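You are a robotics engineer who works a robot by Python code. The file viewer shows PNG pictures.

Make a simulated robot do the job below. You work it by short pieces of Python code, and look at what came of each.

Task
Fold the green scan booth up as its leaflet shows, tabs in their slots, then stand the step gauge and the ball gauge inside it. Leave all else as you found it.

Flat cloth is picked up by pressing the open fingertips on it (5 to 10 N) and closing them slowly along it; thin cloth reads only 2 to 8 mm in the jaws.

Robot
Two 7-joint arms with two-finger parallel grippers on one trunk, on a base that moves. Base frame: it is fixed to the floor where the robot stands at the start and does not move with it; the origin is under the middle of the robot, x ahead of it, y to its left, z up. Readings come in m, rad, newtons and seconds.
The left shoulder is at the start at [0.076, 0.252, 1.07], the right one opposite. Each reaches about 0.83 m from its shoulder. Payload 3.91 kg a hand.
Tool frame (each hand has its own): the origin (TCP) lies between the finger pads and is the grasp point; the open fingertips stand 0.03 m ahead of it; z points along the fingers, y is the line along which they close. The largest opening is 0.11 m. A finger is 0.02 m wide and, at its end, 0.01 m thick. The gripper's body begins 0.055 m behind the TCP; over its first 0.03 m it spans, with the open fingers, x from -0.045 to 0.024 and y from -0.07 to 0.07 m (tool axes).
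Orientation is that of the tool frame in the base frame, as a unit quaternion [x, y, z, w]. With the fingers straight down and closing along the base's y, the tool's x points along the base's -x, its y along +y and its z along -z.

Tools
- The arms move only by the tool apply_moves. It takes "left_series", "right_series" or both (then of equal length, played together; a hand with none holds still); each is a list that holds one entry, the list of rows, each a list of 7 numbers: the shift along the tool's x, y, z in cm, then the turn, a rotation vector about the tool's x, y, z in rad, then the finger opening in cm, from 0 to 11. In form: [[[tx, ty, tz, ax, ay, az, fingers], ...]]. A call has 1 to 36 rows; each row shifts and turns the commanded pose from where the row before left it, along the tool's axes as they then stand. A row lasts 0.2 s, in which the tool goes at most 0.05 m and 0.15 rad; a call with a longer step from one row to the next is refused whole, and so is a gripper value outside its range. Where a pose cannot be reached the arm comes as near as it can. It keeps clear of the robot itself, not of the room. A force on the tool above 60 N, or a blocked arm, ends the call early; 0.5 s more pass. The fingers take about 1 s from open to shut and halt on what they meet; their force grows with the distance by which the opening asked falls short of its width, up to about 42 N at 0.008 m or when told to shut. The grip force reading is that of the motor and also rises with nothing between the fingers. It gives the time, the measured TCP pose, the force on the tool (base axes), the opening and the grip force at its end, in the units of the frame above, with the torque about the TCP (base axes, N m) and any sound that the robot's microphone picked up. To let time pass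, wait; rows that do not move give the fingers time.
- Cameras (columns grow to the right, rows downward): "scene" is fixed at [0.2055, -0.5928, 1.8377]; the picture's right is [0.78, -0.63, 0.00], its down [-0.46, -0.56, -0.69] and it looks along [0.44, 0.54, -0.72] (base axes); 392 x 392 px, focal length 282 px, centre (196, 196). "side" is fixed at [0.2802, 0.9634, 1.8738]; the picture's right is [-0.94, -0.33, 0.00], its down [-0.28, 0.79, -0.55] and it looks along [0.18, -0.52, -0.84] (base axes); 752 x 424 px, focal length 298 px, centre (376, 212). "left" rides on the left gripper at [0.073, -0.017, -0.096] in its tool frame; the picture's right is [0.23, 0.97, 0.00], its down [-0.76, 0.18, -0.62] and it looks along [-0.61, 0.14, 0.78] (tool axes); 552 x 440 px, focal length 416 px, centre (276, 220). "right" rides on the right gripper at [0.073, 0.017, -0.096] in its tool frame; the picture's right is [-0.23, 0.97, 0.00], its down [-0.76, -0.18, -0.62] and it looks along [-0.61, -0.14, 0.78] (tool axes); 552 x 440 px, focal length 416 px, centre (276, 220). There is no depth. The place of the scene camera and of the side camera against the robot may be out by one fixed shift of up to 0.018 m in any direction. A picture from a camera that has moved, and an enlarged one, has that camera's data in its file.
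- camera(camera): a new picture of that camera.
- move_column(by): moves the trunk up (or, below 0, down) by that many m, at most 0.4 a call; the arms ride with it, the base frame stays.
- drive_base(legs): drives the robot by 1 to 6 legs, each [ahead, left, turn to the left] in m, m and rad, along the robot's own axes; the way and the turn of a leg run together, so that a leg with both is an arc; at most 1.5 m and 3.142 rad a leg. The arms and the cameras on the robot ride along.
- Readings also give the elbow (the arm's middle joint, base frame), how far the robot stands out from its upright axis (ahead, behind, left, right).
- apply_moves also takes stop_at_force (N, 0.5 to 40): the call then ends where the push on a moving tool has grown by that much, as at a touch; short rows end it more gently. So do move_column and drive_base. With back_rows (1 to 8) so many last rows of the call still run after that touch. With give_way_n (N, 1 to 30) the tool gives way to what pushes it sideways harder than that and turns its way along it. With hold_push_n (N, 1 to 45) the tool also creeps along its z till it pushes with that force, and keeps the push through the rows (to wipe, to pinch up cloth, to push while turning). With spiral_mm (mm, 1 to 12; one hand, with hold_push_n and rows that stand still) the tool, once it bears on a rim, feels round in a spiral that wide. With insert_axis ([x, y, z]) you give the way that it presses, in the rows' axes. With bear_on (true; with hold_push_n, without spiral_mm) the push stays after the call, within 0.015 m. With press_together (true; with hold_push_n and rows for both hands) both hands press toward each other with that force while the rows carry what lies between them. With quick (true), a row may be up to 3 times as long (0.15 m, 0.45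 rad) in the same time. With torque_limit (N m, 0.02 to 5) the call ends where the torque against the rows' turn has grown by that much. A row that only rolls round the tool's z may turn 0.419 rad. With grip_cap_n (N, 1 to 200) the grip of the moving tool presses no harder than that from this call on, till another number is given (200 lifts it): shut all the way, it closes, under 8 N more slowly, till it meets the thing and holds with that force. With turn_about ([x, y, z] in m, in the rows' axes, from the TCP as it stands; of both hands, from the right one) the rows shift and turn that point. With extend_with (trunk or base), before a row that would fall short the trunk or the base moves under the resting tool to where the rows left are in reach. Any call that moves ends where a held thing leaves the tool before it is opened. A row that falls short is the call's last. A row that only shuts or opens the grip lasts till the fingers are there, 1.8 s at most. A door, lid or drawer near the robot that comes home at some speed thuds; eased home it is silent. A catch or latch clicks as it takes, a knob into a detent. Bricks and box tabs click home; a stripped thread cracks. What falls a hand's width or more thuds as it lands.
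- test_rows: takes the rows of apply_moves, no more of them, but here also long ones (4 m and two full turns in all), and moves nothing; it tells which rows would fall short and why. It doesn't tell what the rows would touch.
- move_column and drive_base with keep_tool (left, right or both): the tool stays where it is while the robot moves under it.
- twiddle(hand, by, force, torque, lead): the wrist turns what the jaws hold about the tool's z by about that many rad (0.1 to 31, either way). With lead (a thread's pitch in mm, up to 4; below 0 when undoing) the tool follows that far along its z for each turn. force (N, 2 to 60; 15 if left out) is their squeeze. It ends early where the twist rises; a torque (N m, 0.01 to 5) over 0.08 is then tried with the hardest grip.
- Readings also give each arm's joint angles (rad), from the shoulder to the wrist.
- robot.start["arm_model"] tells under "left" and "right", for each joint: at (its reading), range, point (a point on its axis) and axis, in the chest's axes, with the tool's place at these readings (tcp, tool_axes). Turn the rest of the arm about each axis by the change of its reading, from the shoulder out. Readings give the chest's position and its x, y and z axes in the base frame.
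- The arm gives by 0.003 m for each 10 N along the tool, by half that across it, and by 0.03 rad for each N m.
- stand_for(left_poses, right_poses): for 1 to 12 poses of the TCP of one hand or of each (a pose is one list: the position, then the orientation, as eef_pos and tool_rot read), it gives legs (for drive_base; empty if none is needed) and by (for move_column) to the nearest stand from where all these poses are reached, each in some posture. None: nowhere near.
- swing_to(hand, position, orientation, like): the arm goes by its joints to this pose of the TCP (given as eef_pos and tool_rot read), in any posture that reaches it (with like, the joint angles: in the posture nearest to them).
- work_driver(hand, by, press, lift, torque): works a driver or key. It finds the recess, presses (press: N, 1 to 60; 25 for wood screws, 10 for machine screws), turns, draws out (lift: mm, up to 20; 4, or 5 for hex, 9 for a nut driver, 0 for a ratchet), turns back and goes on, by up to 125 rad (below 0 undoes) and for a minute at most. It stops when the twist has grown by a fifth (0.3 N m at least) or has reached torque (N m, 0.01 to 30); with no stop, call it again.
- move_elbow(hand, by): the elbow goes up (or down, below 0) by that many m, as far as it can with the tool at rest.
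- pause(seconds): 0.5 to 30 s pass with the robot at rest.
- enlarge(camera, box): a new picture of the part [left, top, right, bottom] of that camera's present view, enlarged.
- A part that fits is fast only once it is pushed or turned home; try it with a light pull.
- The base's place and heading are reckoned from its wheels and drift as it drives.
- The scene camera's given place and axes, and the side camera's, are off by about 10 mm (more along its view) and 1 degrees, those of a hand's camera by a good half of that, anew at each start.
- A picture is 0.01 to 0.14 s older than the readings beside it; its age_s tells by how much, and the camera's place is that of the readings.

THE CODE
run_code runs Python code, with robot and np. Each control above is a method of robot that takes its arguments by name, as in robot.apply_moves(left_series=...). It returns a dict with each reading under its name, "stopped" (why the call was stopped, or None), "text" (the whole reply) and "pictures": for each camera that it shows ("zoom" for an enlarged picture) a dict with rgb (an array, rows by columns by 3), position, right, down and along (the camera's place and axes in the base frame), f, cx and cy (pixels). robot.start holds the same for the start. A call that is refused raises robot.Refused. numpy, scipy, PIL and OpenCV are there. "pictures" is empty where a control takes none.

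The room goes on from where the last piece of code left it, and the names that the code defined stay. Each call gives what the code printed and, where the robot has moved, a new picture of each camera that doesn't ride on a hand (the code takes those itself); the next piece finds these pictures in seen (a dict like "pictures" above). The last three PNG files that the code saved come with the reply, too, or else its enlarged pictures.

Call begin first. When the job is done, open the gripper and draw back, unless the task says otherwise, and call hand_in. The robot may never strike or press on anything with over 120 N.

Request:
begin()

```text
The code runs in /workdir/runs/start0.
clock: 0.0
left_eef_pos: [0.3844, 0.405, 1.1109]
left_tool_rot: [-0.002, 1.0, 0.0, 0.0]
left_force: [0.3, -0.4, 0.3]
left_wrist_torque: [-0.03, 0.02, 0.02]
left_grip_width: 0.1101
left_grasp_force: 0.0
left_joint angles: [0.527, 2.114, 0.393, 1.929, 2.204, -1.672, 0.51]
left_elbow: [0.1088, 0.533, 1.2499]
right_eef_pos: [0.4379, -0.3439, 1.1075]
right_tool_rot: [0.0, 1.0, 0.001, 0.0]
right_force: [0.8, -0.1, -0.2]
right_wrist_torque: [-0.01, 0.0, 0.02]
right_grip_width: 0.1102
right_grasp_force: 0.1
right_joint angles: [0.154, 2.204, 0.749, 1.834, -0.948, 1.641, -2.498]
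right_elbow: [0.1821, -0.5096, 1.2586]
trunk travel left (down, up): [-0.334, 0.181]
robot x, y, heading: [-0.0016, -0.0049, -0.0]
stands out: [0.49, 0.31, 0.611, 0.589]
chest position: [0.0579, 0.0001, 1.0811]
chest axes: [[0.8504, 0.0, -0.5262], [0.0, 1.0, 0.0], [0.5262, 0.0, 0.8504]]
at 0 s; pictures: scene, side
```

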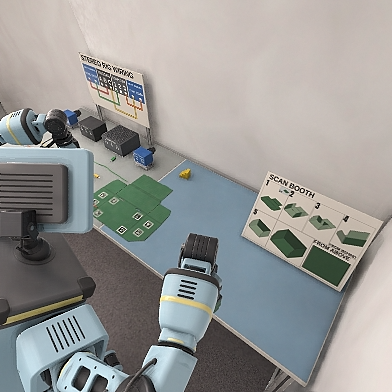

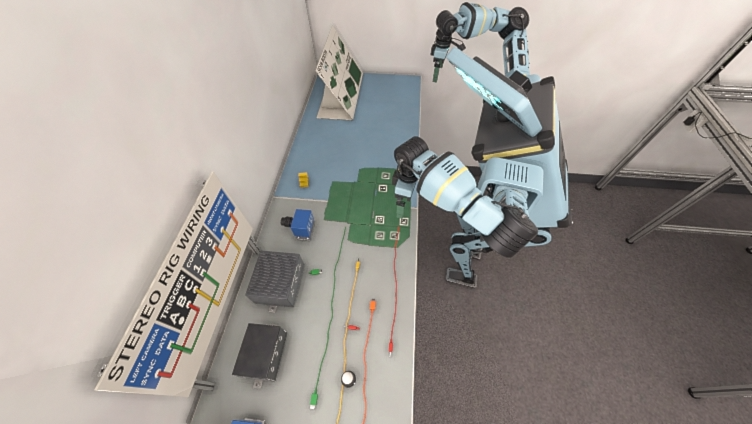

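```python
print(robot.start.keys())
print(robot.start['arm_model'])
from PIL import Image
def save(p,name,scale=1):
    im=Image.fromarray(p['rgb'])
    if scale!=1: im=im.resize((int(im.width*scale),int(im.height*scale)),Image.LANCZOS)
    im.save(name)
r=robot.enlarge(camera='scene',box=[235,165,392,300]); save(r['pictures']['zoom'],'a.png'); print(r['text'])
r=robot.enlarge(camera='scene',box=[80,140,210,260]); save(r['pictures']['zoom'],'b.png')
r=robot.enlarge(camera='side',box=[270,140,430,280]); save(r['pictures']['zoom'],'c.png')
```

```text
dict_keys(['stopped', 'text', 'clock', 'left_eef_pos', 'left_tool_rot', 'left_force', 'left_wrist_torque', 'left_grip_width', 'left_grasp_force', 'left_joint angles', 'left_elbow', 'right_eef_pos', 'right_tool_rot', 'right_force', 'right_wrist_torque', 'right_grip_width', 'right_grasp_force', 'right_joint angles', 'right_elbow', 'trunk travel left (down, up)', 'robot x, y, heading', 'stands out', 'chest position', 'chest axes', 'pictures', 'arm_model'])
{'left': {'at': [0.52691, 2.11412, 0.39218, 1.92894, 2.20505, -1.67203, 0.51033], 'range': [[-1.15192, 2.96706], [-0.40143, 2.56563], [-2.56563, 2.56563], [0.03491, 2.51327], [-2.86234, 2.86234], [-2.00713, 2.00713], [-3.00197, 3.00197]], 'point': [[0.02, 0.182, 0.0], [0.02, 0.252, 0.0], [-0.006, 0.3375, 0.0446], [-0.0475, 0.5309, 0.1711], [0.0192, 0.5052, 0.245], [0.1624, 0.4039, 0.3585], [0.1913, 0.4039, 0.3117]], 'axis': [[0.0, -1.0, 0.0], [0.8644, 0.0, 0.5028], [0.26, -0.856, -0.4469], [0.7281, 0.4778, -0.4916], [-0.6852, 0.4851, -0.5433], [-0.4144, -0.8731, -0.2569], [-0.5267, -0.0001, 0.85]], 'slides': [False, False, False, False, False, False, False], 'tcp': [0.2624, 0.4039, 0.197], 'tool_axes': [[-0.85, -0.001, -0.5267], [-0.0009, 1.0, -0.0004], [0.5267, 0.0001, -0.85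]]}, 'right': {'at': [0.15307, 2.204, 0.74822, 1.83434, -0.94719, 1.64061, -2.49826], 'range': [[-1.15192, 2.96706], [-0.40143, 2.56563], [-2.56563, 2.56563], [0.03491, 2.51327], [-2.86234, 2.86234], [-2.00713, 2.00713], [-3.00197, 3.00197]], 'point': [[0.02, -0.182, 0.0], [0.02, -0.252, 0.0], [0.011, -0.3325, 0.0584], [0.0092, -0.5082, 0.2142], [0.0747, -0.4696, 0.2834], [0.2088, -0.3445, 0.3834], [0.2377, -0.3445, 0.3366]], 'axis': [[0.0, -1.0, 0.0], [-0.9883, 0.0, -0.1525], [-0.0903, -0.8061, 0.5848], [-0.7626, 0.4336, 0.4801], [0.642, 0.5987, 0.4789], [-0.5101, 0.7999, -0.3163], [0.5263, -0.0006, -0.8503]], 'slides': [False, False, False, False, False, False, False], 'tcp': [0.3088, -0.3446, 0.2218], 'tool_axes': [[-0.8503, -0.0003, -0.5263], [0.0, 1.0, -0.0007], [0.5263, -0.0006, -0.8503]]}}
2.50 times; it has an f, cx and cy of its own
at 0 s; pictures: a.png, b.png, c.png
```

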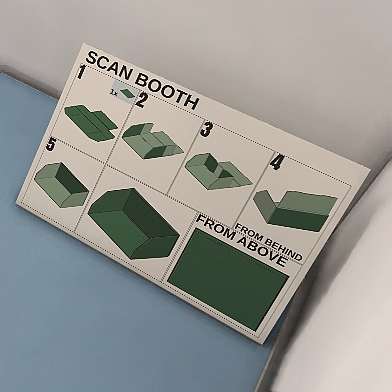

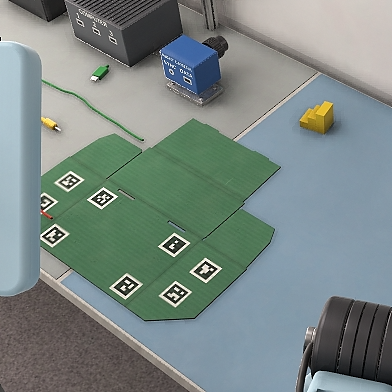

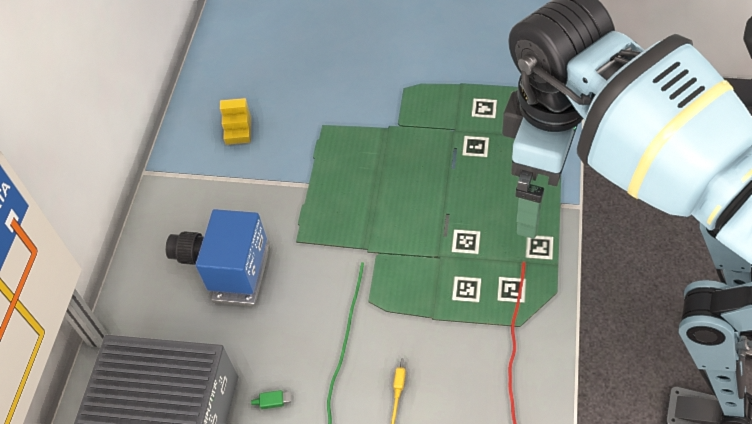

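```python
r=robot.enlarge(camera='scene',box=[240,180,320,260]); save(r['pictures']['zoom'],'a.png',2)
r=robot.camera(camera='left'); save(r['pictures']['left'],'b.png',1.5); print({k:v for k,v in r['pictures']['left'].items() if k!='rgb'})
r=robot.camera(camera='right'); save(r['pictures']['right'],'c.png',1.5)
```

```text
{'position': array([0.3132, 0.3876, 1.2065]), 'right': array([-0.2276,  0.9737, -0.001 ]), 'down': array([0.7604, 0.1783, 0.6244]), 'along': array([ 0.6082,  0.1413, -0.7811]), 'f': 416.3, 'cx': 276.0, 'cy': 220.0, 'age_s': 0.033}
at 0 s; pictures: a.png, b.png, c.png
```

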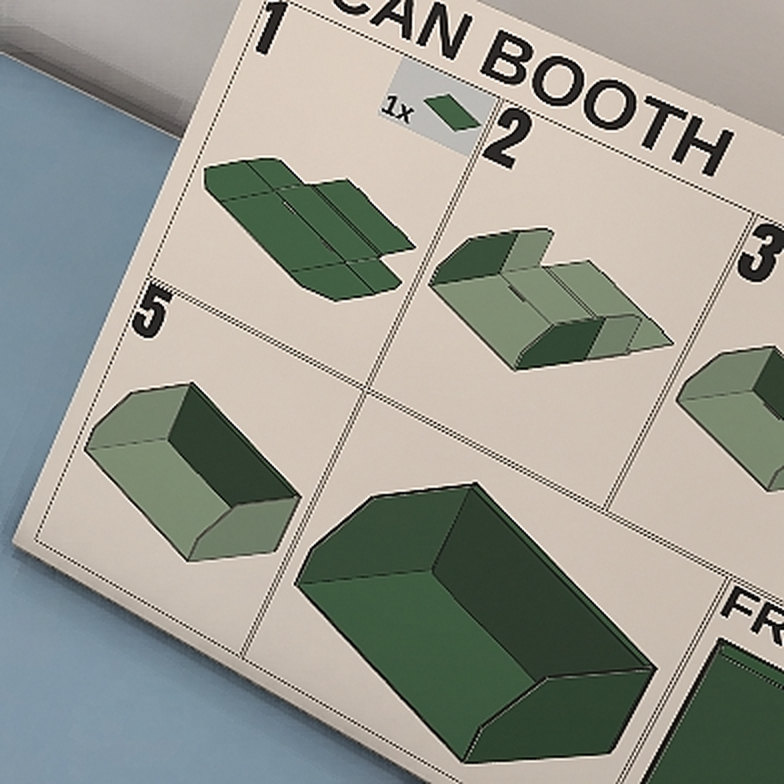

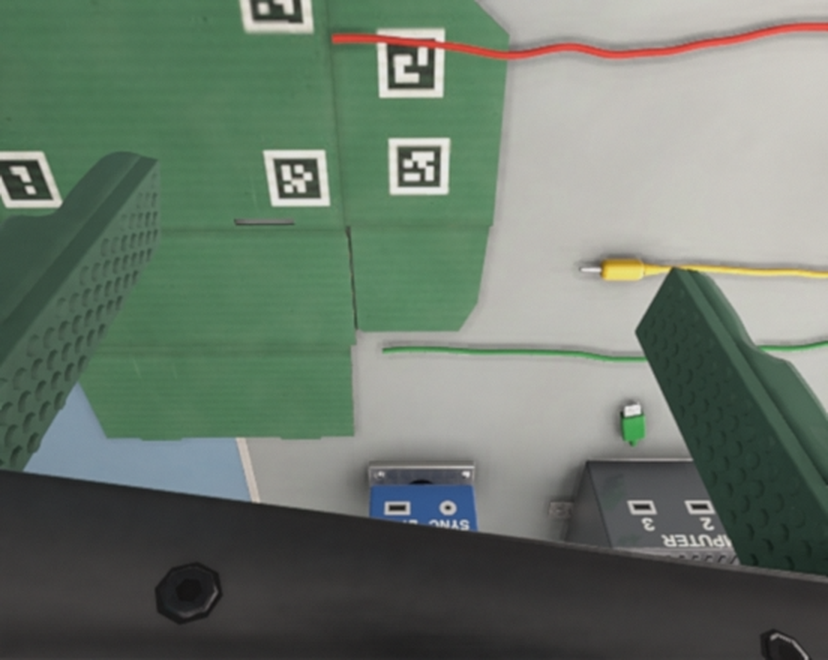

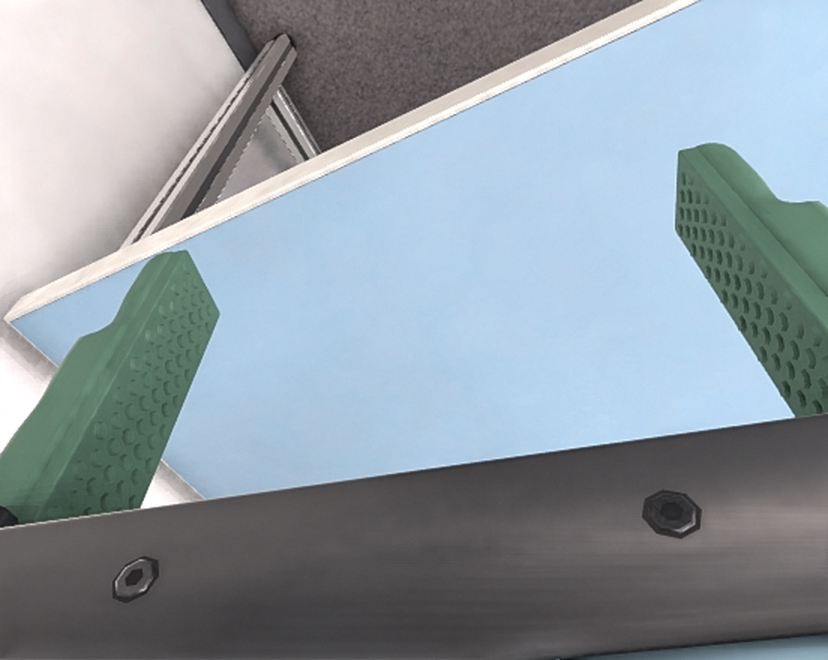

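```python
r=robot.enlarge(camera='scene',box=[270,190,335,255]); save(r['pictures']['zoom'],'a.png',2.4)
r=robot.enlarge(camera='scene',box=[315,205,380,270]); save(r['pictures']['zoom'],'b.png',2.4)
r=robot.enlarge(camera='scene',box=[285,230,360,305]); save(r['pictures']['zoom'],'c.png',2.4)
```

```text
at 0 s; pictures: a.png, b.png, c.png
```

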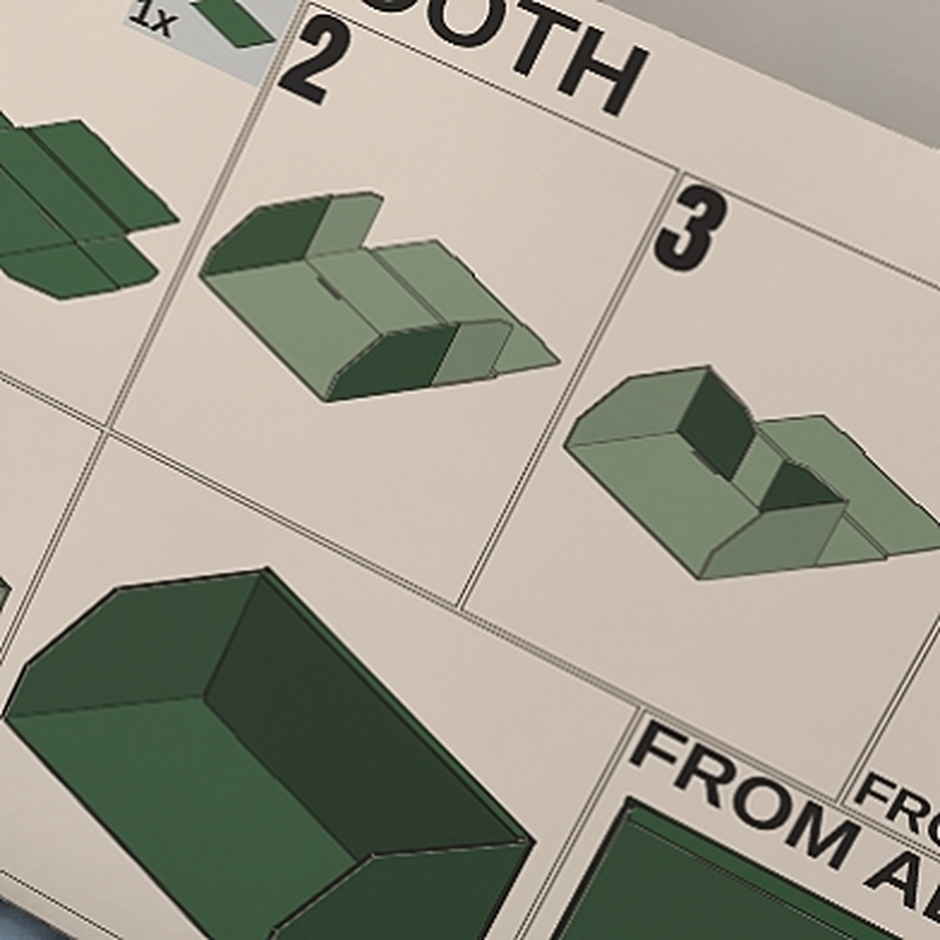

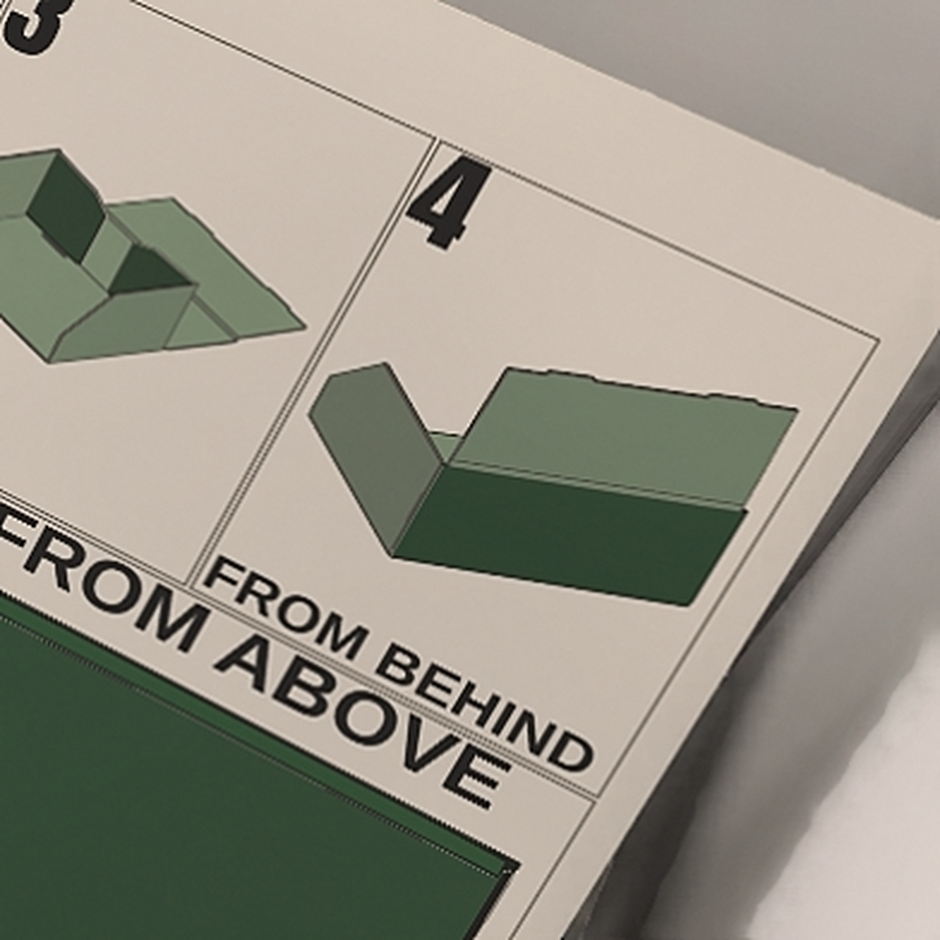

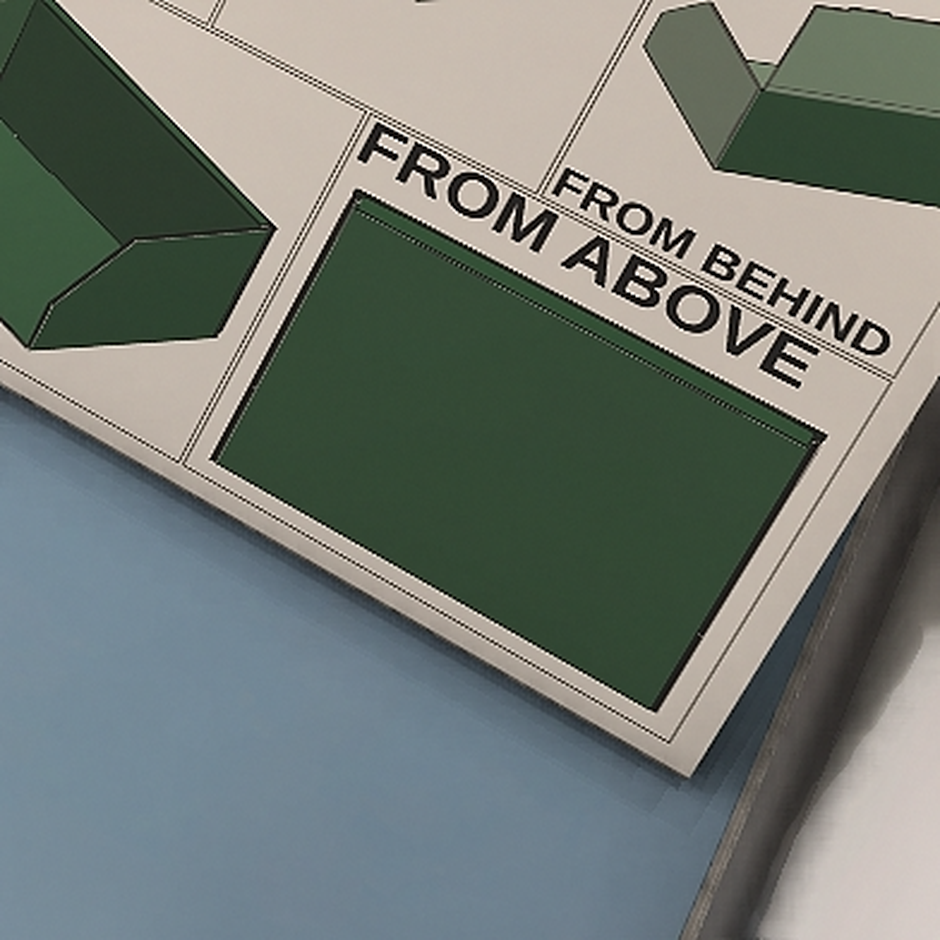

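```python
r=robot.enlarge(camera='side',box=[280,320,420,424]); save(r['pictures']['zoom'],'a.png',1.3)
r=robot.enlarge(camera='side',box=[180,190,480,424]); save(r['pictures']['zoom'],'b.png',1.3)
r=robot.enlarge(camera='side',box=[270,10,470,200]); save(r['pictures']['zoom'],'c.png',1.3)
for c in ['scene','side']:
    print({k:v for k,v in robot.start['pictures'][c].items() if k!='rgb'})
```

```text
{'position': array([ 0.2055, -0.5928,  1.8377]), 'right': array([ 0.7764, -0.6302,  0.    ]), 'down': array([-0.4552, -0.5608, -0.6916]), 'along': array([ 0.4358,  0.537 , -0.7223]), 'f': 282.0, 'cx': 196.0, 'cy': 196.0, 'age_s': 0.035}
{'position': array([0.2802, 0.9634, 1.8738]), 'right': array([-0.9435, -0.3313,  0.    ]), 'down': array([-0.2767,  0.788 , -0.55  ]), 'along': array([ 0.1822, -0.5189, -0.8352]), 'f': 297.5, 'cx': 376.0, 'cy': 212.0, 'age_s': 0.041}
at 0 s; pictures: a.png, b.png, c.png
```

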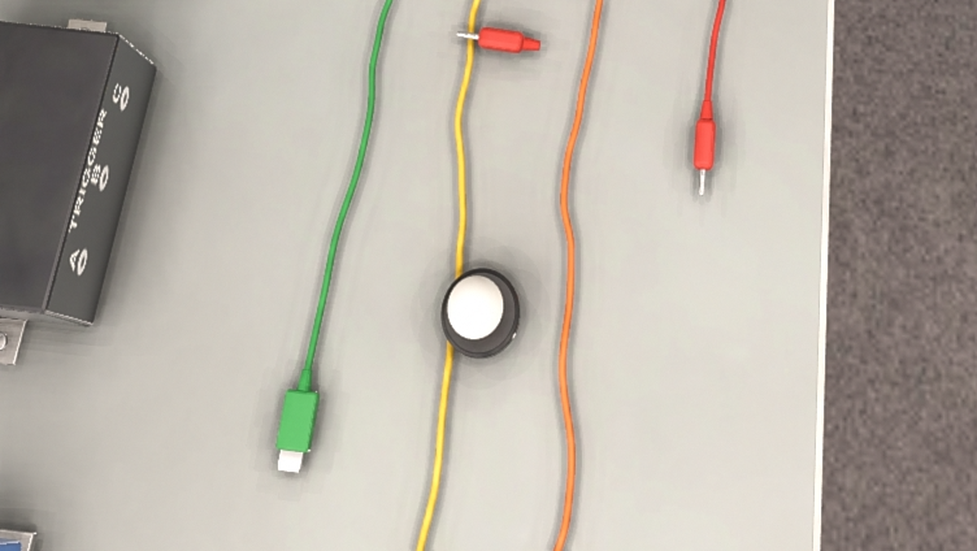

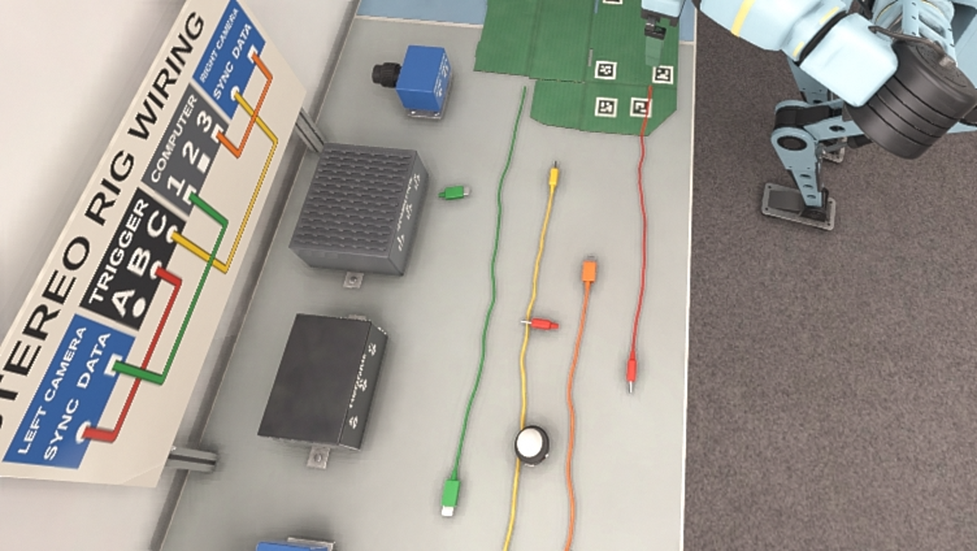

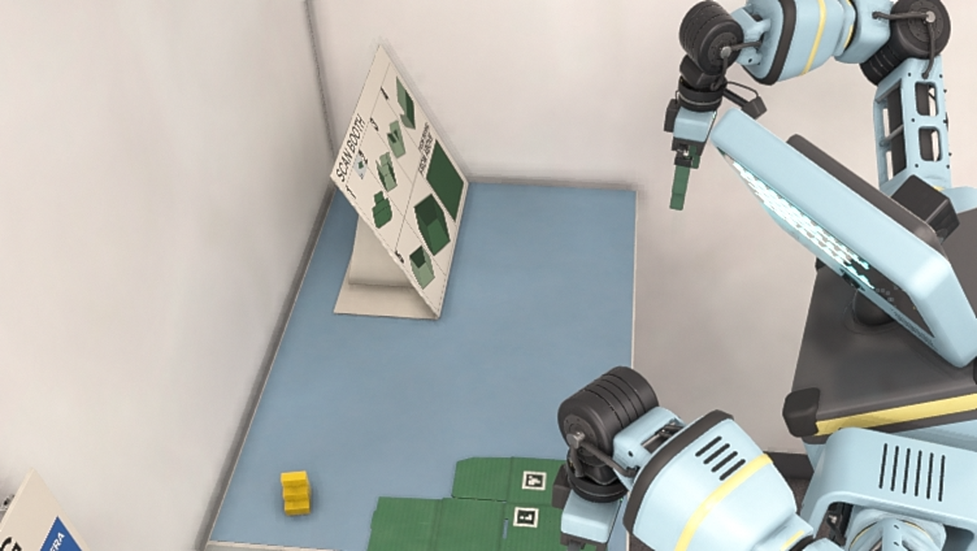

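```python
from scipy.spatial.transform import Rotation as Rot
import cv2, time
np.set_printoptions(precision=4,suppress=True,linewidth=150)
def ray(p,u,v):
    d=np.array(p['along'])+np.array(p['right'])*(u-p['cx'])/p['f']+np.array(p['down'])*(v-p['cy'])/p['f']
    return np.array(p['position']),d/np.linalg.norm(d)
def onz(p,u,v,z):
    o,d=ray(p,u,v); return o+d*(z-o[2])/d[2]
def tri(obs):
    A=np.zeros((3,3));b=np.zeros(3);rs=[]
    for p,u,v in obs:
        o,d=ray(p,u,v);M=np.eye(3)-np.outer(d,d);A+=M;b+=M@o;rs.append((o,M))
    x=np.linalg.solve(A,b)
    return x,[round(float(np.linalg.norm(M@(x-o))),4) for o,M in rs]
def proj(p,X):
    d=np.array(X)-p['position']; z=d@p['along']
    return np.array([p['cx']+p['f']*(d@p['right'])/z,p['cy']+p['f']*(d@p['down'])/z])
zs=robot.enlarge(camera='scene',box=[80,140,210,260])['pictures']['zoom']
zd=robot.enlarge(camera='side',box=[270,140,430,280])['pictures']['zoom']
L0=robot.camera(camera='left')['pictures']['left']
print(zs['rgb'].shape,zd['rgb'].shape)
print(tri([(zs,101,197),(zd,466,241),(L0,297/1.5,178/1.5)]))
print(tri([(zs,68,181),(zd,467,289),(L0,419/1.5,166/1.5)]))
print(tri([(zs,174,245),(zd,476,146),(L0,25/1.5,180/1.5)]))
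print(tri([(zs,205,270),(zd,484,108)]))
print(tri([(zs,193,119),(zd,297,242),(L0,354/1.5,435/1.5)]))
print(tri([(zs,281,168),(zd,321,126),(L0,107/1.5,436/1.5)]))
```

```text
(392, 392, 3) (424, 752, 3)
(array([0.4782, 0.359 , 0.8603]), [0.0037, 0.0044, 0.0075])
(array([0.4547, 0.4268, 0.8577]), [0.004, 0.0044, 0.0081])
(array([0.5162, 0.2031, 0.8605]), [0.0036, 0.0045, 0.0072])
(array([0.525 , 0.1346, 0.8568]), [0.0007, 0.0007])
(array([0.6904, 0.4306, 0.8577]), [0.0054, 0.0064, 0.0099])
(array([0.7384, 0.2373, 0.8583]), [0.0056, 0.0072, 0.0096])
at 0 s; pictures: 014_zoom.png, 015_zoom.png
```

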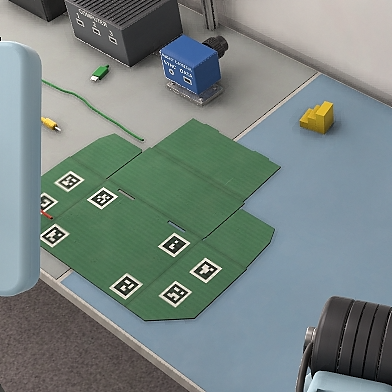

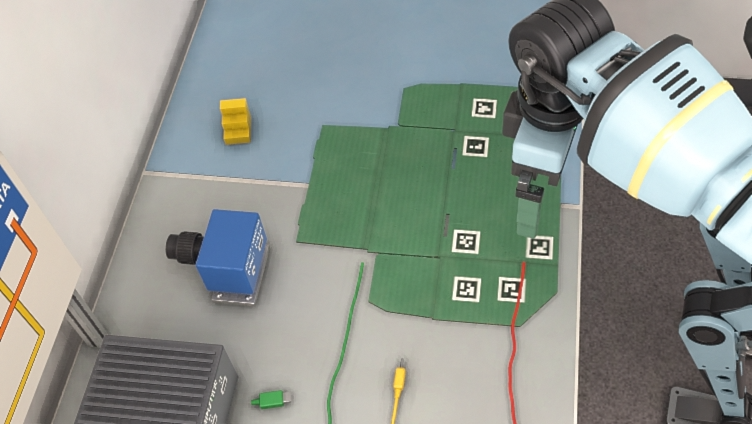

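```python
S={}
def upd(r):
    for k,v in r.items():
        if k not in('pictures','text'): S[k]=v
    return r
upd(robot.start)
def pose(h): return np.array(S[h+'_eef_pos']),Rot.from_quat(S[h+'_tool_rot'])
G={'left':11.0,'right':11.0}
def brief(r):
    out=[f"t={r.get('clock')} stopped={r.get('stopped')}"]
    for h in('left','right'):
        if h+'_eef_pos' in r:
            out.append(f"  {h[0]}: p={np.array(r[h+'_eef_pos'])} F={np.array(r[h+'_force'])} T={np.array(r[h+'_wrist_torque'])} w={r[h+'_grip_width']} gf={r[h+'_grasp_force']}")
    for k in r:
        if 'sound' in k or 'heard' in k: out.append(f"  {k}: {r[k]}")
    print('\n'.join(out))
def topview(p,z,c,ang,size=(0.6,0.6),ppm=1500):
    # image up = direction ang, image left = ang+90
    W,H=int(size[0]*ppm),int(size[1]*ppm)
    a=np.array([np.cos(ang),np.sin(ang),0]);l=np.array([-np.sin(ang),np.cos(ang),0])
    uu,vv=np.meshgrid(np.arange(W),np.arange(H))
    X=np.array([c[0],c[1],z])+((H/2-vv)/ppm)[...,None]*a+((W/2-uu)/ppm)[...,None]*l
    d=X-p['position'];zz=d@p['along']
    mu=p['cx']+p['f']*(d@p['right'])/zz-0.5;mv=p['cy']+p['f']*(d@p['down'])/zz-0.5
    mu[zz<=0]=-10
    return cv2.remap(p['rgb'],mu.astype('f4'),mv.astype('f4'),cv2.INTER_CUBIC)
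sd=robot.camera(camera='side')['pictures']['side']; sd0=sd
sc0=robot.camera(camera='scene')['pictures']['scene']
for n,(u,v) in dict(edge1=(412,420),edge2=(419,200),edge3=(421,76),back1=(191,422),back2=(275,198),back3=(322,75),ball=(349,379),step=(304,182),redend=(396,231),redplug=(391,350),greenend=(345,228)).items():
    print(n,onz(sd,u,v,0.856))
Image.fromarray(topview(sd,0.856,(0.5,0.4),np.radians(19),(1.6,0.8),650)).save('a.png')
Image.fromarray(topview(zd,0.858,(0.55,0.3),np.radians(14),(0.6,0.6),1500)).save('b.png')
print(robot.start['text'])
```

```text
edge1 [0.1755 0.9567 0.856 ]
edge2 [0.3515 0.2141 0.856 ]
edge3 [ 0.5696 -0.6567  0.856 ]
back1 [0.7574 1.1659 0.856 ]
back2 [0.9285 0.4056 0.856 ]
back3 [ 1.1213 -0.4737  0.856 ]
ball [0.3803 0.922  0.856 ]
step [0.8525 0.287  0.856 ]
redend [0.3984 0.3894 0.856 ]
redplug [0.2861 0.8046 0.856 ]
greenend [0.5928 0.4432 0.856 ]
clock: 0.0
left_eef_pos: [0.3844, 0.405, 1.1109]
left_tool_rot: [-0.002, 1.0, 0.0, 0.0]
left_force: [0.3, -0.4, 0.3]
left_wrist_torque: [-0.03, 0.02, 0.02]
left_grip_width: 0.1101
left_grasp_force: 0.0
left_joint angles: [0.527, 2.114, 0.393, 1.929, 2.204, -1.672, 0.51]
left_elbow: [0.1088, 0.533, 1.2499]
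right_eef_pos: [0.4379, -0.3439, 1.1075]
right_tool_rot: [0.0, 1.0, 0.001, 0.0]
right_force: [0.8, -0.1, -0.2]
right_wrist_torque: [-0.01, 0.0, 0.02]
right_grip_width: 0.1102
right_grasp_force: 0.1
right_joint angles: [0.154, 2.204, 0.749, 1.834, -0.948, 1.641, -2.498]
right_elbow: [0.1821, -0.5096, 1.2586]
trunk travel left (down, up): [-0.334, 0.181]
robot x, y, heading: [-0.0016, -0.0049, -0.0]
stands out: [0.49, 0.31, 0.611, 0.589]
chest position: [0.0579, 0.0001, 1.0811]
chest axes: [[0.8504, 0.0, -0.5262], [0.0, 1.0, 0.0], [0.5262, 0.0, 0.8504]]
at 0 s; pictures: a.png, b.png
```

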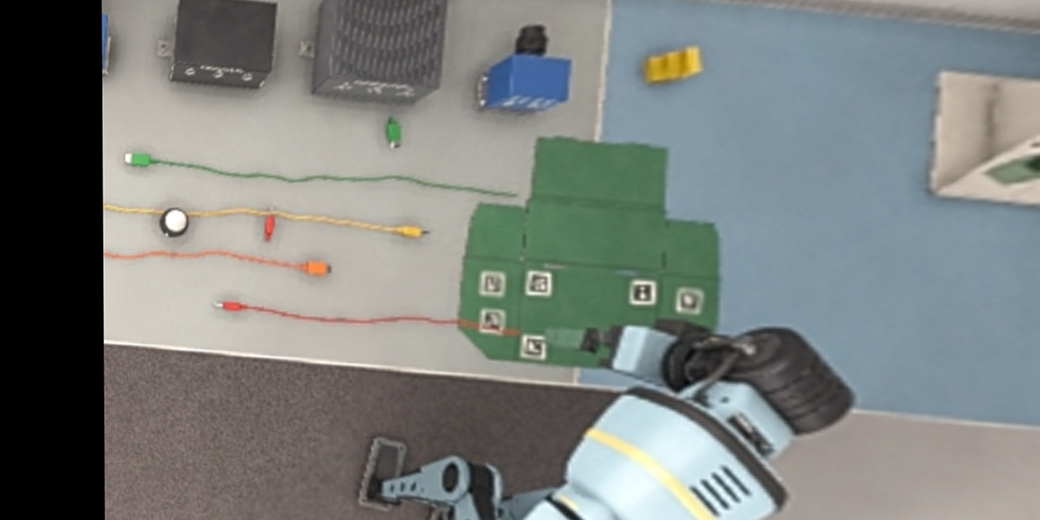

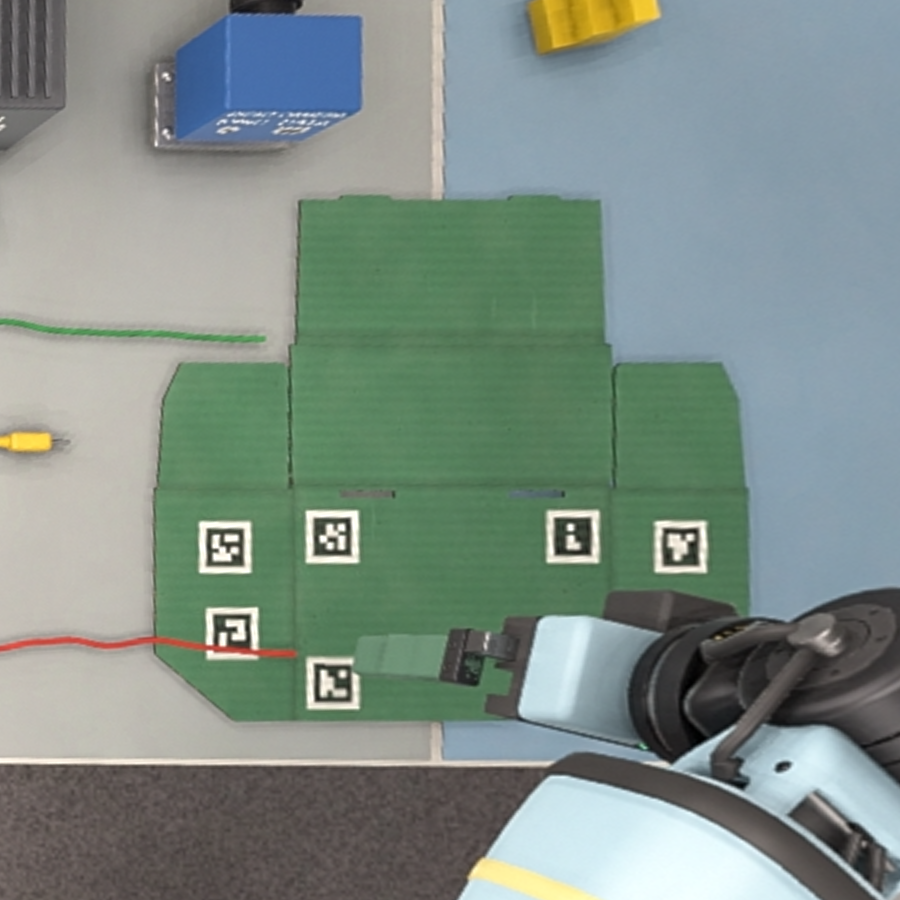

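```python
r=upd(robot.drive_base(legs=[[0,0,0.241],[0,0.165,0]])); print(r['text'])
```

```text
clock: 3.1
left_eef_pos: [0.238, 0.6429, 1.1107]
left_tool_rot: [-0.12, 0.993, 0.0, 0.0]
left_force: [-0.6, 0.5, 0.7]
left_wrist_torque: [0.02, -0.04, 0.0]
left_grip_width: 0.1101
left_grasp_force: 0.0
left_joint angles: [0.527, 2.114, 0.393, 1.929, 2.204, -1.672, 0.51]
left_elbow: [-0.0612, 0.701, 1.2512]
right_eef_pos: [0.4689, -0.0725, 1.1065]
right_tool_rot: [-0.121, 0.993, 0.0, 0.0]
right_force: [0.6, -0.7, 0.6]
right_wrist_torque: [0.0, 0.04, 0.0]
right_grip_width: 0.1102
right_grasp_force: 0.2
right_joint angles: [0.154, 2.204, 0.749, 1.834, -0.948, 1.641, -2.498]
right_elbow: [0.2559, -0.2922, 1.255]
trunk travel left (down, up): [-0.334, 0.181]
robot x, y, heading: [-0.0377, 0.1601, 0.244]
stands out: [0.49, 0.31, 0.61, 0.589]
chest position: [0.0176, 0.172, 1.0813]
chest axes: [[0.8259, 0.2027, -0.5262], [-0.238, 0.9713, 0.0005], [0.5111, 0.1248, 0.8504]]
at 3 s; pictures: scene, side
```

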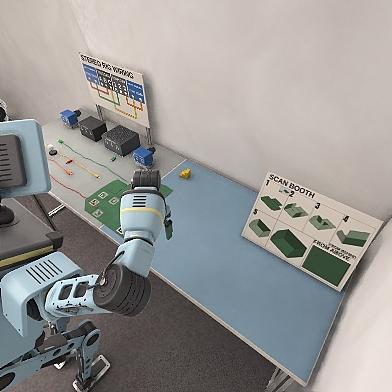

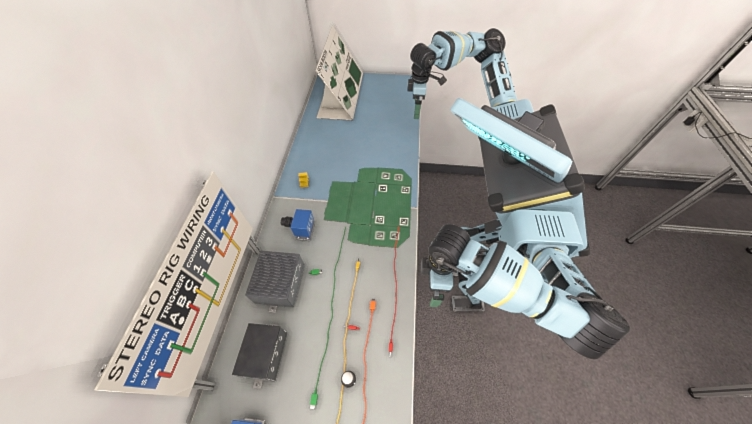

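```python
TH=np.radians(13.8)
RT=Rot.from_euler('z',TH)
def B(p): return RT.apply(np.array(p,float))      # table->base
def T(p): return RT.inv().apply(np.array(p,float)) # base->table
def ori(zd,yd):
    z=np.array(zd,float);z/=np.linalg.norm(z);y=np.array(yd,float);y-=z*(y@z);y/=np.linalg.norm(y)
    return Rot.from_matrix(np.c_[np.cross(y,z),y,z])
DOWN=ori([0,0,-1],[0,1,0])
def rx(d): return Rot.from_euler('x',d,degrees=True)
def ry(d): return Rot.from_euler('y',d,degrees=True)
def rz(d): return Rot.from_euler('z',d,degrees=True)
def tp(h):
    p,R=pose(h); return T(p),RT.inv()*R
def interp(p0,R0,p1,R1,n):
    dv=(R0.inv()*R1).as_rotvec()
    return [(p0+(p1-p0)*k/n,R0*Rot.from_rotvec(dv*k/n)) for k in range(1,n+1)]
def nsteps(p0,R0,p1,R1,v,w):
    return max(1,int(np.ceil(np.linalg.norm(p1-p0)/v-1e-6)),int(np.ceil((R0.inv()*R1).magnitude()/w-1e-6)))
def torows(p0,R0,poses,g):
    rows=[]
    for i,(p,R) in enumerate(poses):
        gi=g[i] if hasattr(g,'__len__') else g
        rows.append([float(x) for x in list(R0.inv().apply(p-p0)*100)+list((R0.inv()*R).as_rotvec())+[gi]]); p0,R0=p,R
    return rows
def plan(h,wps,v=0.03,w=0.12):
    p0,R0=tp(h);out=[]
    for wp in wps:
        if isinstance(wp,tuple): p1,R1=wp
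        else: p1,R1=wp,R0
        p1=np.array(p1,float)
        out+=interp(p0,R0,p1,R1,nsteps(p0,R0,p1,R1,v,w));p0,R0=p1,R1
    return out
def st(r=None):
    if r is not None:
        lines=r['text'].split('\n')
        ex=[l for l in lines if not any(l.startswith(k) for k in('clock','left_','right_','trunk travel','robot x','stands out','chest '))]
        print('stopped:',r.get('stopped'),'|',' / '.join(ex))
    for h in('left','right'):
        p,R=tp(h)
        print(f"  {h[0]}: p={p} z={R.apply([0,0,1]).round(2)} y={R.apply([0,1,0]).round(2)} F={T(S[h+'_force']).round(1)} w={S[h+'_grip_width']} gf={S[h+'_grasp_force']}")
def go(h,wps,g=None,v=0.03,w=0.12,quiet=False,hold=0,**kw):
    if g is not None: G[h]=g
    ps=plan(h,wps,v,w); ps+=[ps[-1]]*hold
    p0,R0=tp(h)
    rows=torows(p0,R0,ps,G[h])
    for i in range(0,len(rows),36):
        r=upd(robot.apply_moves(**{h+'_series':[rows[i:i+36]]},**kw))
        if r.get('stopped'): break
    if not quiet or r.get('stopped'): st(r)
    return r
def test(h,wps,v=0.05,w=0.15):
    p0,R0=tp(h); ps=[(np.array(x[0],float),x[1]) for x in wps]
    r=robot.test_rows(**{h+'_series':[torows(p0,R0,ps,G[h])]}); print(r['text']); return r
def grip(h,g,n=1,**kw):
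    G[h]=g
    r=upd(robot.apply_moves(**{h+'_series':[[[0,0,0,0,0,0,g]]*n]},**kw)); return r
def cam(c): return robot.camera(camera=c)['pictures'][c]
def tv(p,z=0.858,c=(0.6,0.16),size=(0.5,0.45),ppm=2000):
    return topview(p,z,B([c[0],c[1],0]),TH,size,ppm)
st()
r=go('left',[([0.40,0.28,1.12],DOWN)])
P1=cam('left'); save(P1,'a.png',1.5)
r=go('right',[([0.42,0.0,1.12],DOWN)])
P2=cam('right'); save(P2,'b.png',1.5)
```

```text
l: p=[0.3845 0.5676 1.1107] z=[ 0.  0. -1.] y=[0. 1. 0.] F=[-0.5  0.6  0.7] w=0.1101 gf=0.0
  r: p=[ 0.4381 -0.1823  1.1065] z=[ 0.  0. -1.] y=[-0.  1.  0.] F=[ 0.4 -0.8  0.6] w=0.1102 gf=0.2
stopped: None | left hand out of reach, approached as far as the arm can: row 10 (row 10: joint 2 at its end (1 is at the shoulder); short by 0.006 m and 0.0 rad) / left joints allow a turn about the tool's z of: [4.363, -1.571]
  l: p=[0.4031 0.2844 1.1181] z=[ 0. -0. -1.] y=[ 0.  1. -0.] F=[0.2 0.4 0.8] w=0.1101 gf=0.1
  r: p=[ 0.4372 -0.1802  1.1084] z=[ 0.  0. -1.] y=[-0.  1.  0.] F=[-0.5 -1.1  0.3] w=0.1102 gf=0.1
stopped: None | right joints allow a turn about the tool's z of: [5.061, -1.047]
  l: p=[0.4033 0.284  1.1179] z=[ 0.  0. -1.] y=[0. 1. 0.] F=[-0.2  0.3  0.7] w=0.1101 gf=0.0
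  r: p=[ 0.4209 -0.0001  1.1177] z=[ 0.  0. -1.] y=[-0.  1.  0.] F=[0.4 0.3 0.4] w=0.1102 gf=0.0
at 8 s; pictures: scene, side, a.png, b.png
```

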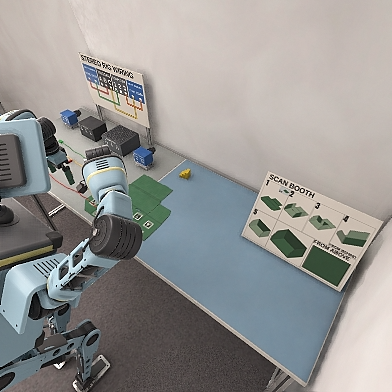

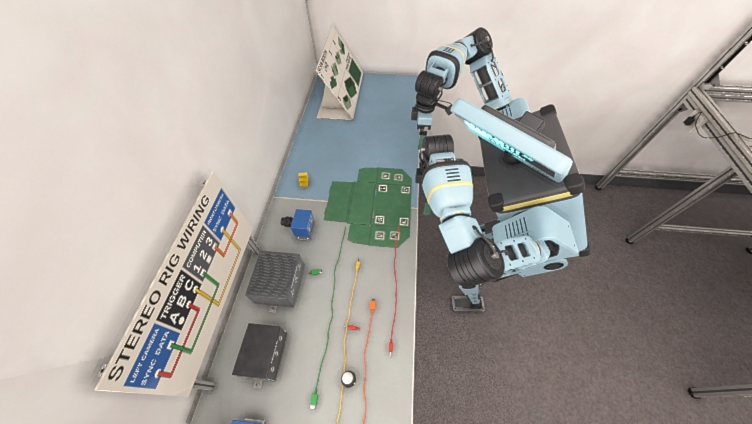

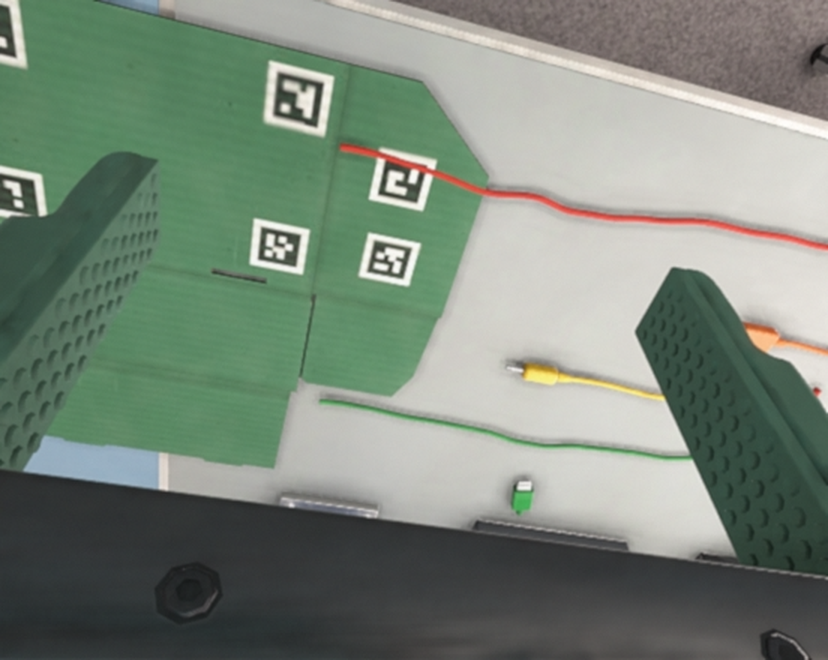

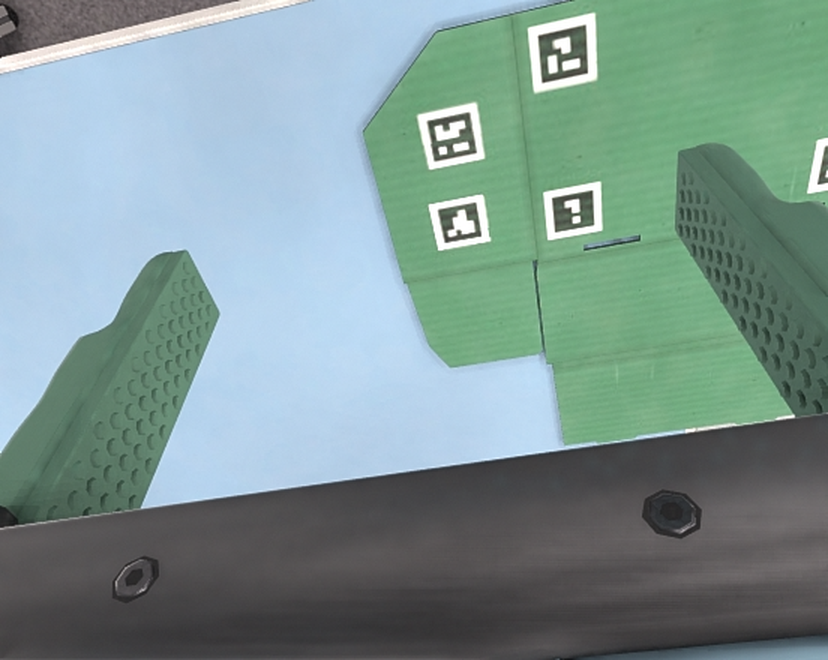

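```python
r=upd(robot.move_column(by=0.15)); print(r['text'])
CAL={'left':[],'right':[]}
def snap(h):
    p=cam(h); p['tool']=pose(h); CAL[h].append(p); return p
go('right',[([0.42,-0.15,1.15],DOWN)],quiet=True)
for pos,R in [([0.45,0.22,1.12],DOWN),([0.55,0.20,1.10],ry(25)*DOWN),([0.50,0.30,1.02],rz(-30)*DOWN),([0.45,0.14,1.02],DOWN)]:
    go('left',[(pos,R)]); snap('left')
Image.fromarray(np.vstack([np.hstack([p['rgb'] for p in CAL['left'][:2]]),np.hstack([p['rgb'] for p in CAL['left'][2:4]])])).save('a.png')
```

```text
clock: 10.6
left_eef_pos: [0.2595, 0.3588, 1.3659]
left_tool_rot: [-0.122, 0.984, 0.012, 0.132]
left_force: [-0.1, 0.0, 0.6]
left_wrist_torque: [-0.01, 0.01, 0.01]
left_grip_width: 0.1101
left_grasp_force: 0.1
left_joint angles: [-0.424, 2.559, 1.564, 1.868, 2.18, -1.724, 1.34]
left_elbow: [0.066, 0.6074, 1.4597]
right_eef_pos: [0.4108, 0.0987, 1.2668]
right_tool_rot: [-0.12, 0.993, -0.002, -0.002]
right_force: [1.0, -1.0, -0.1]
right_wrist_torque: [0.02, -0.01, 0.02]
right_grip_width: 0.1102
right_grasp_force: 0.1
right_joint angles: [-0.499, 2.562, 1.168, 1.723, -0.902, 1.58, -2.138]
right_elbow: [0.2849, -0.1856, 1.4342]
trunk travel left (down, up): [-0.484, 0.031]
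robot x, y, heading: [-0.0377, 0.1605, 0.244]
stands out: [0.474, 0.28, 0.471, 0.487]
chest position: [-0.0296, 0.1618, 1.2357]
chest axes: [[0.9403, 0.2304, -0.2504], [-0.238, 0.9713, 0.0], [0.2432, 0.0596, 0.9681]]
the left hand was carried 0.065 m aside
stopped: None | left hand out of reach, approached as far as the arm can: row 1 (row 1: joint 2 at its end (1 is at the shoulder); short by 0.011 m and 0.017 rad) / left joints allow a turn about the tool's z of: [4.363, -1.571]
  l: p=[0.343  0.2847 1.3512] z=[ 0.26 -0.01 -0.97] y=[-0.01  1.   -0.02] F=[-0.2 -0.4  0.1] w=0.1101 gf=0.1
  r: p=[ 0.4171 -0.1492  1.1514] z=[ 0.01  0.   -1.  ] y=[0. 1. 0.] F=[0.8 0.1 0.1] w=0.1102 gf=0.1
stopped: None | left hand out of reach, approached as far as the arm can: row 1 (row 1: joint 2 at its end (1 is at the shoulder); short by 0.023 m and 0.052 rad) / left joints allow a turn about the tool's z of: [4.363, -1.571]
  l: p=[0.3464 0.2845 1.3483] z=[ 0.25 -0.01 -0.97] y=[-0.01  1.   -0.01] F=[ 0.4  0.  -0.5] w=0.1101 gf=0.1
  r: p=[ 0.4174 -0.1492  1.1513] z=[ 0.01  0.   -1.  ] y=[0. 1. 0.] F=[ 1.  -0.  -0.1] w=0.1102 gf=0.1
stopped: None | left hand out of reach, approached as far as the arm can: row 11 (row 11: joint 1, 2 at its end (1 is at the shoulder); short by 0.019 m and 0.035 rad) / left joints allow a turn about the tool's z of: [3.665, -2.094]
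  l: p=[0.4671 0.295  1.0873] z=[ 0.05 -0.02 -1.  ] y=[0.4  0.92 0.  ] F=[-0.4 -0.1  0. ] w=0.1101 gf=0.1
  r: p=[ 0.4169 -0.1494  1.1517] z=[ 0.01  0.   -1.  ] y=[0. 1. 0.] F=[ 1.  -0.1  0.2] w=0.1102 gf=0.1
stopped: None | left hand out of reach, approached as far as the arm can: row 1 (row 1: joint 1, 2 at its end (1 is at the shoulder); short by 0.027 m and 0.07 rad) / left joints allow a turn about the tool's z of: [3.665, -2.094]
  l: p=[0.4671 0.295  1.0868] z=[ 0.05 -0.02 -1.  ] y=[0.4  0.92 0.  ] F=[-0.6 -0.5 -0.4] w=0.1101 gf=0.1
  r: p=[ 0.418  -0.1489  1.1513] z=[ 0.01  0.01 -1.  ] y=[0.   1.   0.01] F=[-0.5 -0.3  0.2] w=0.1102 gf=0.1
at 17 s; pictures: scene, side, a.png
```

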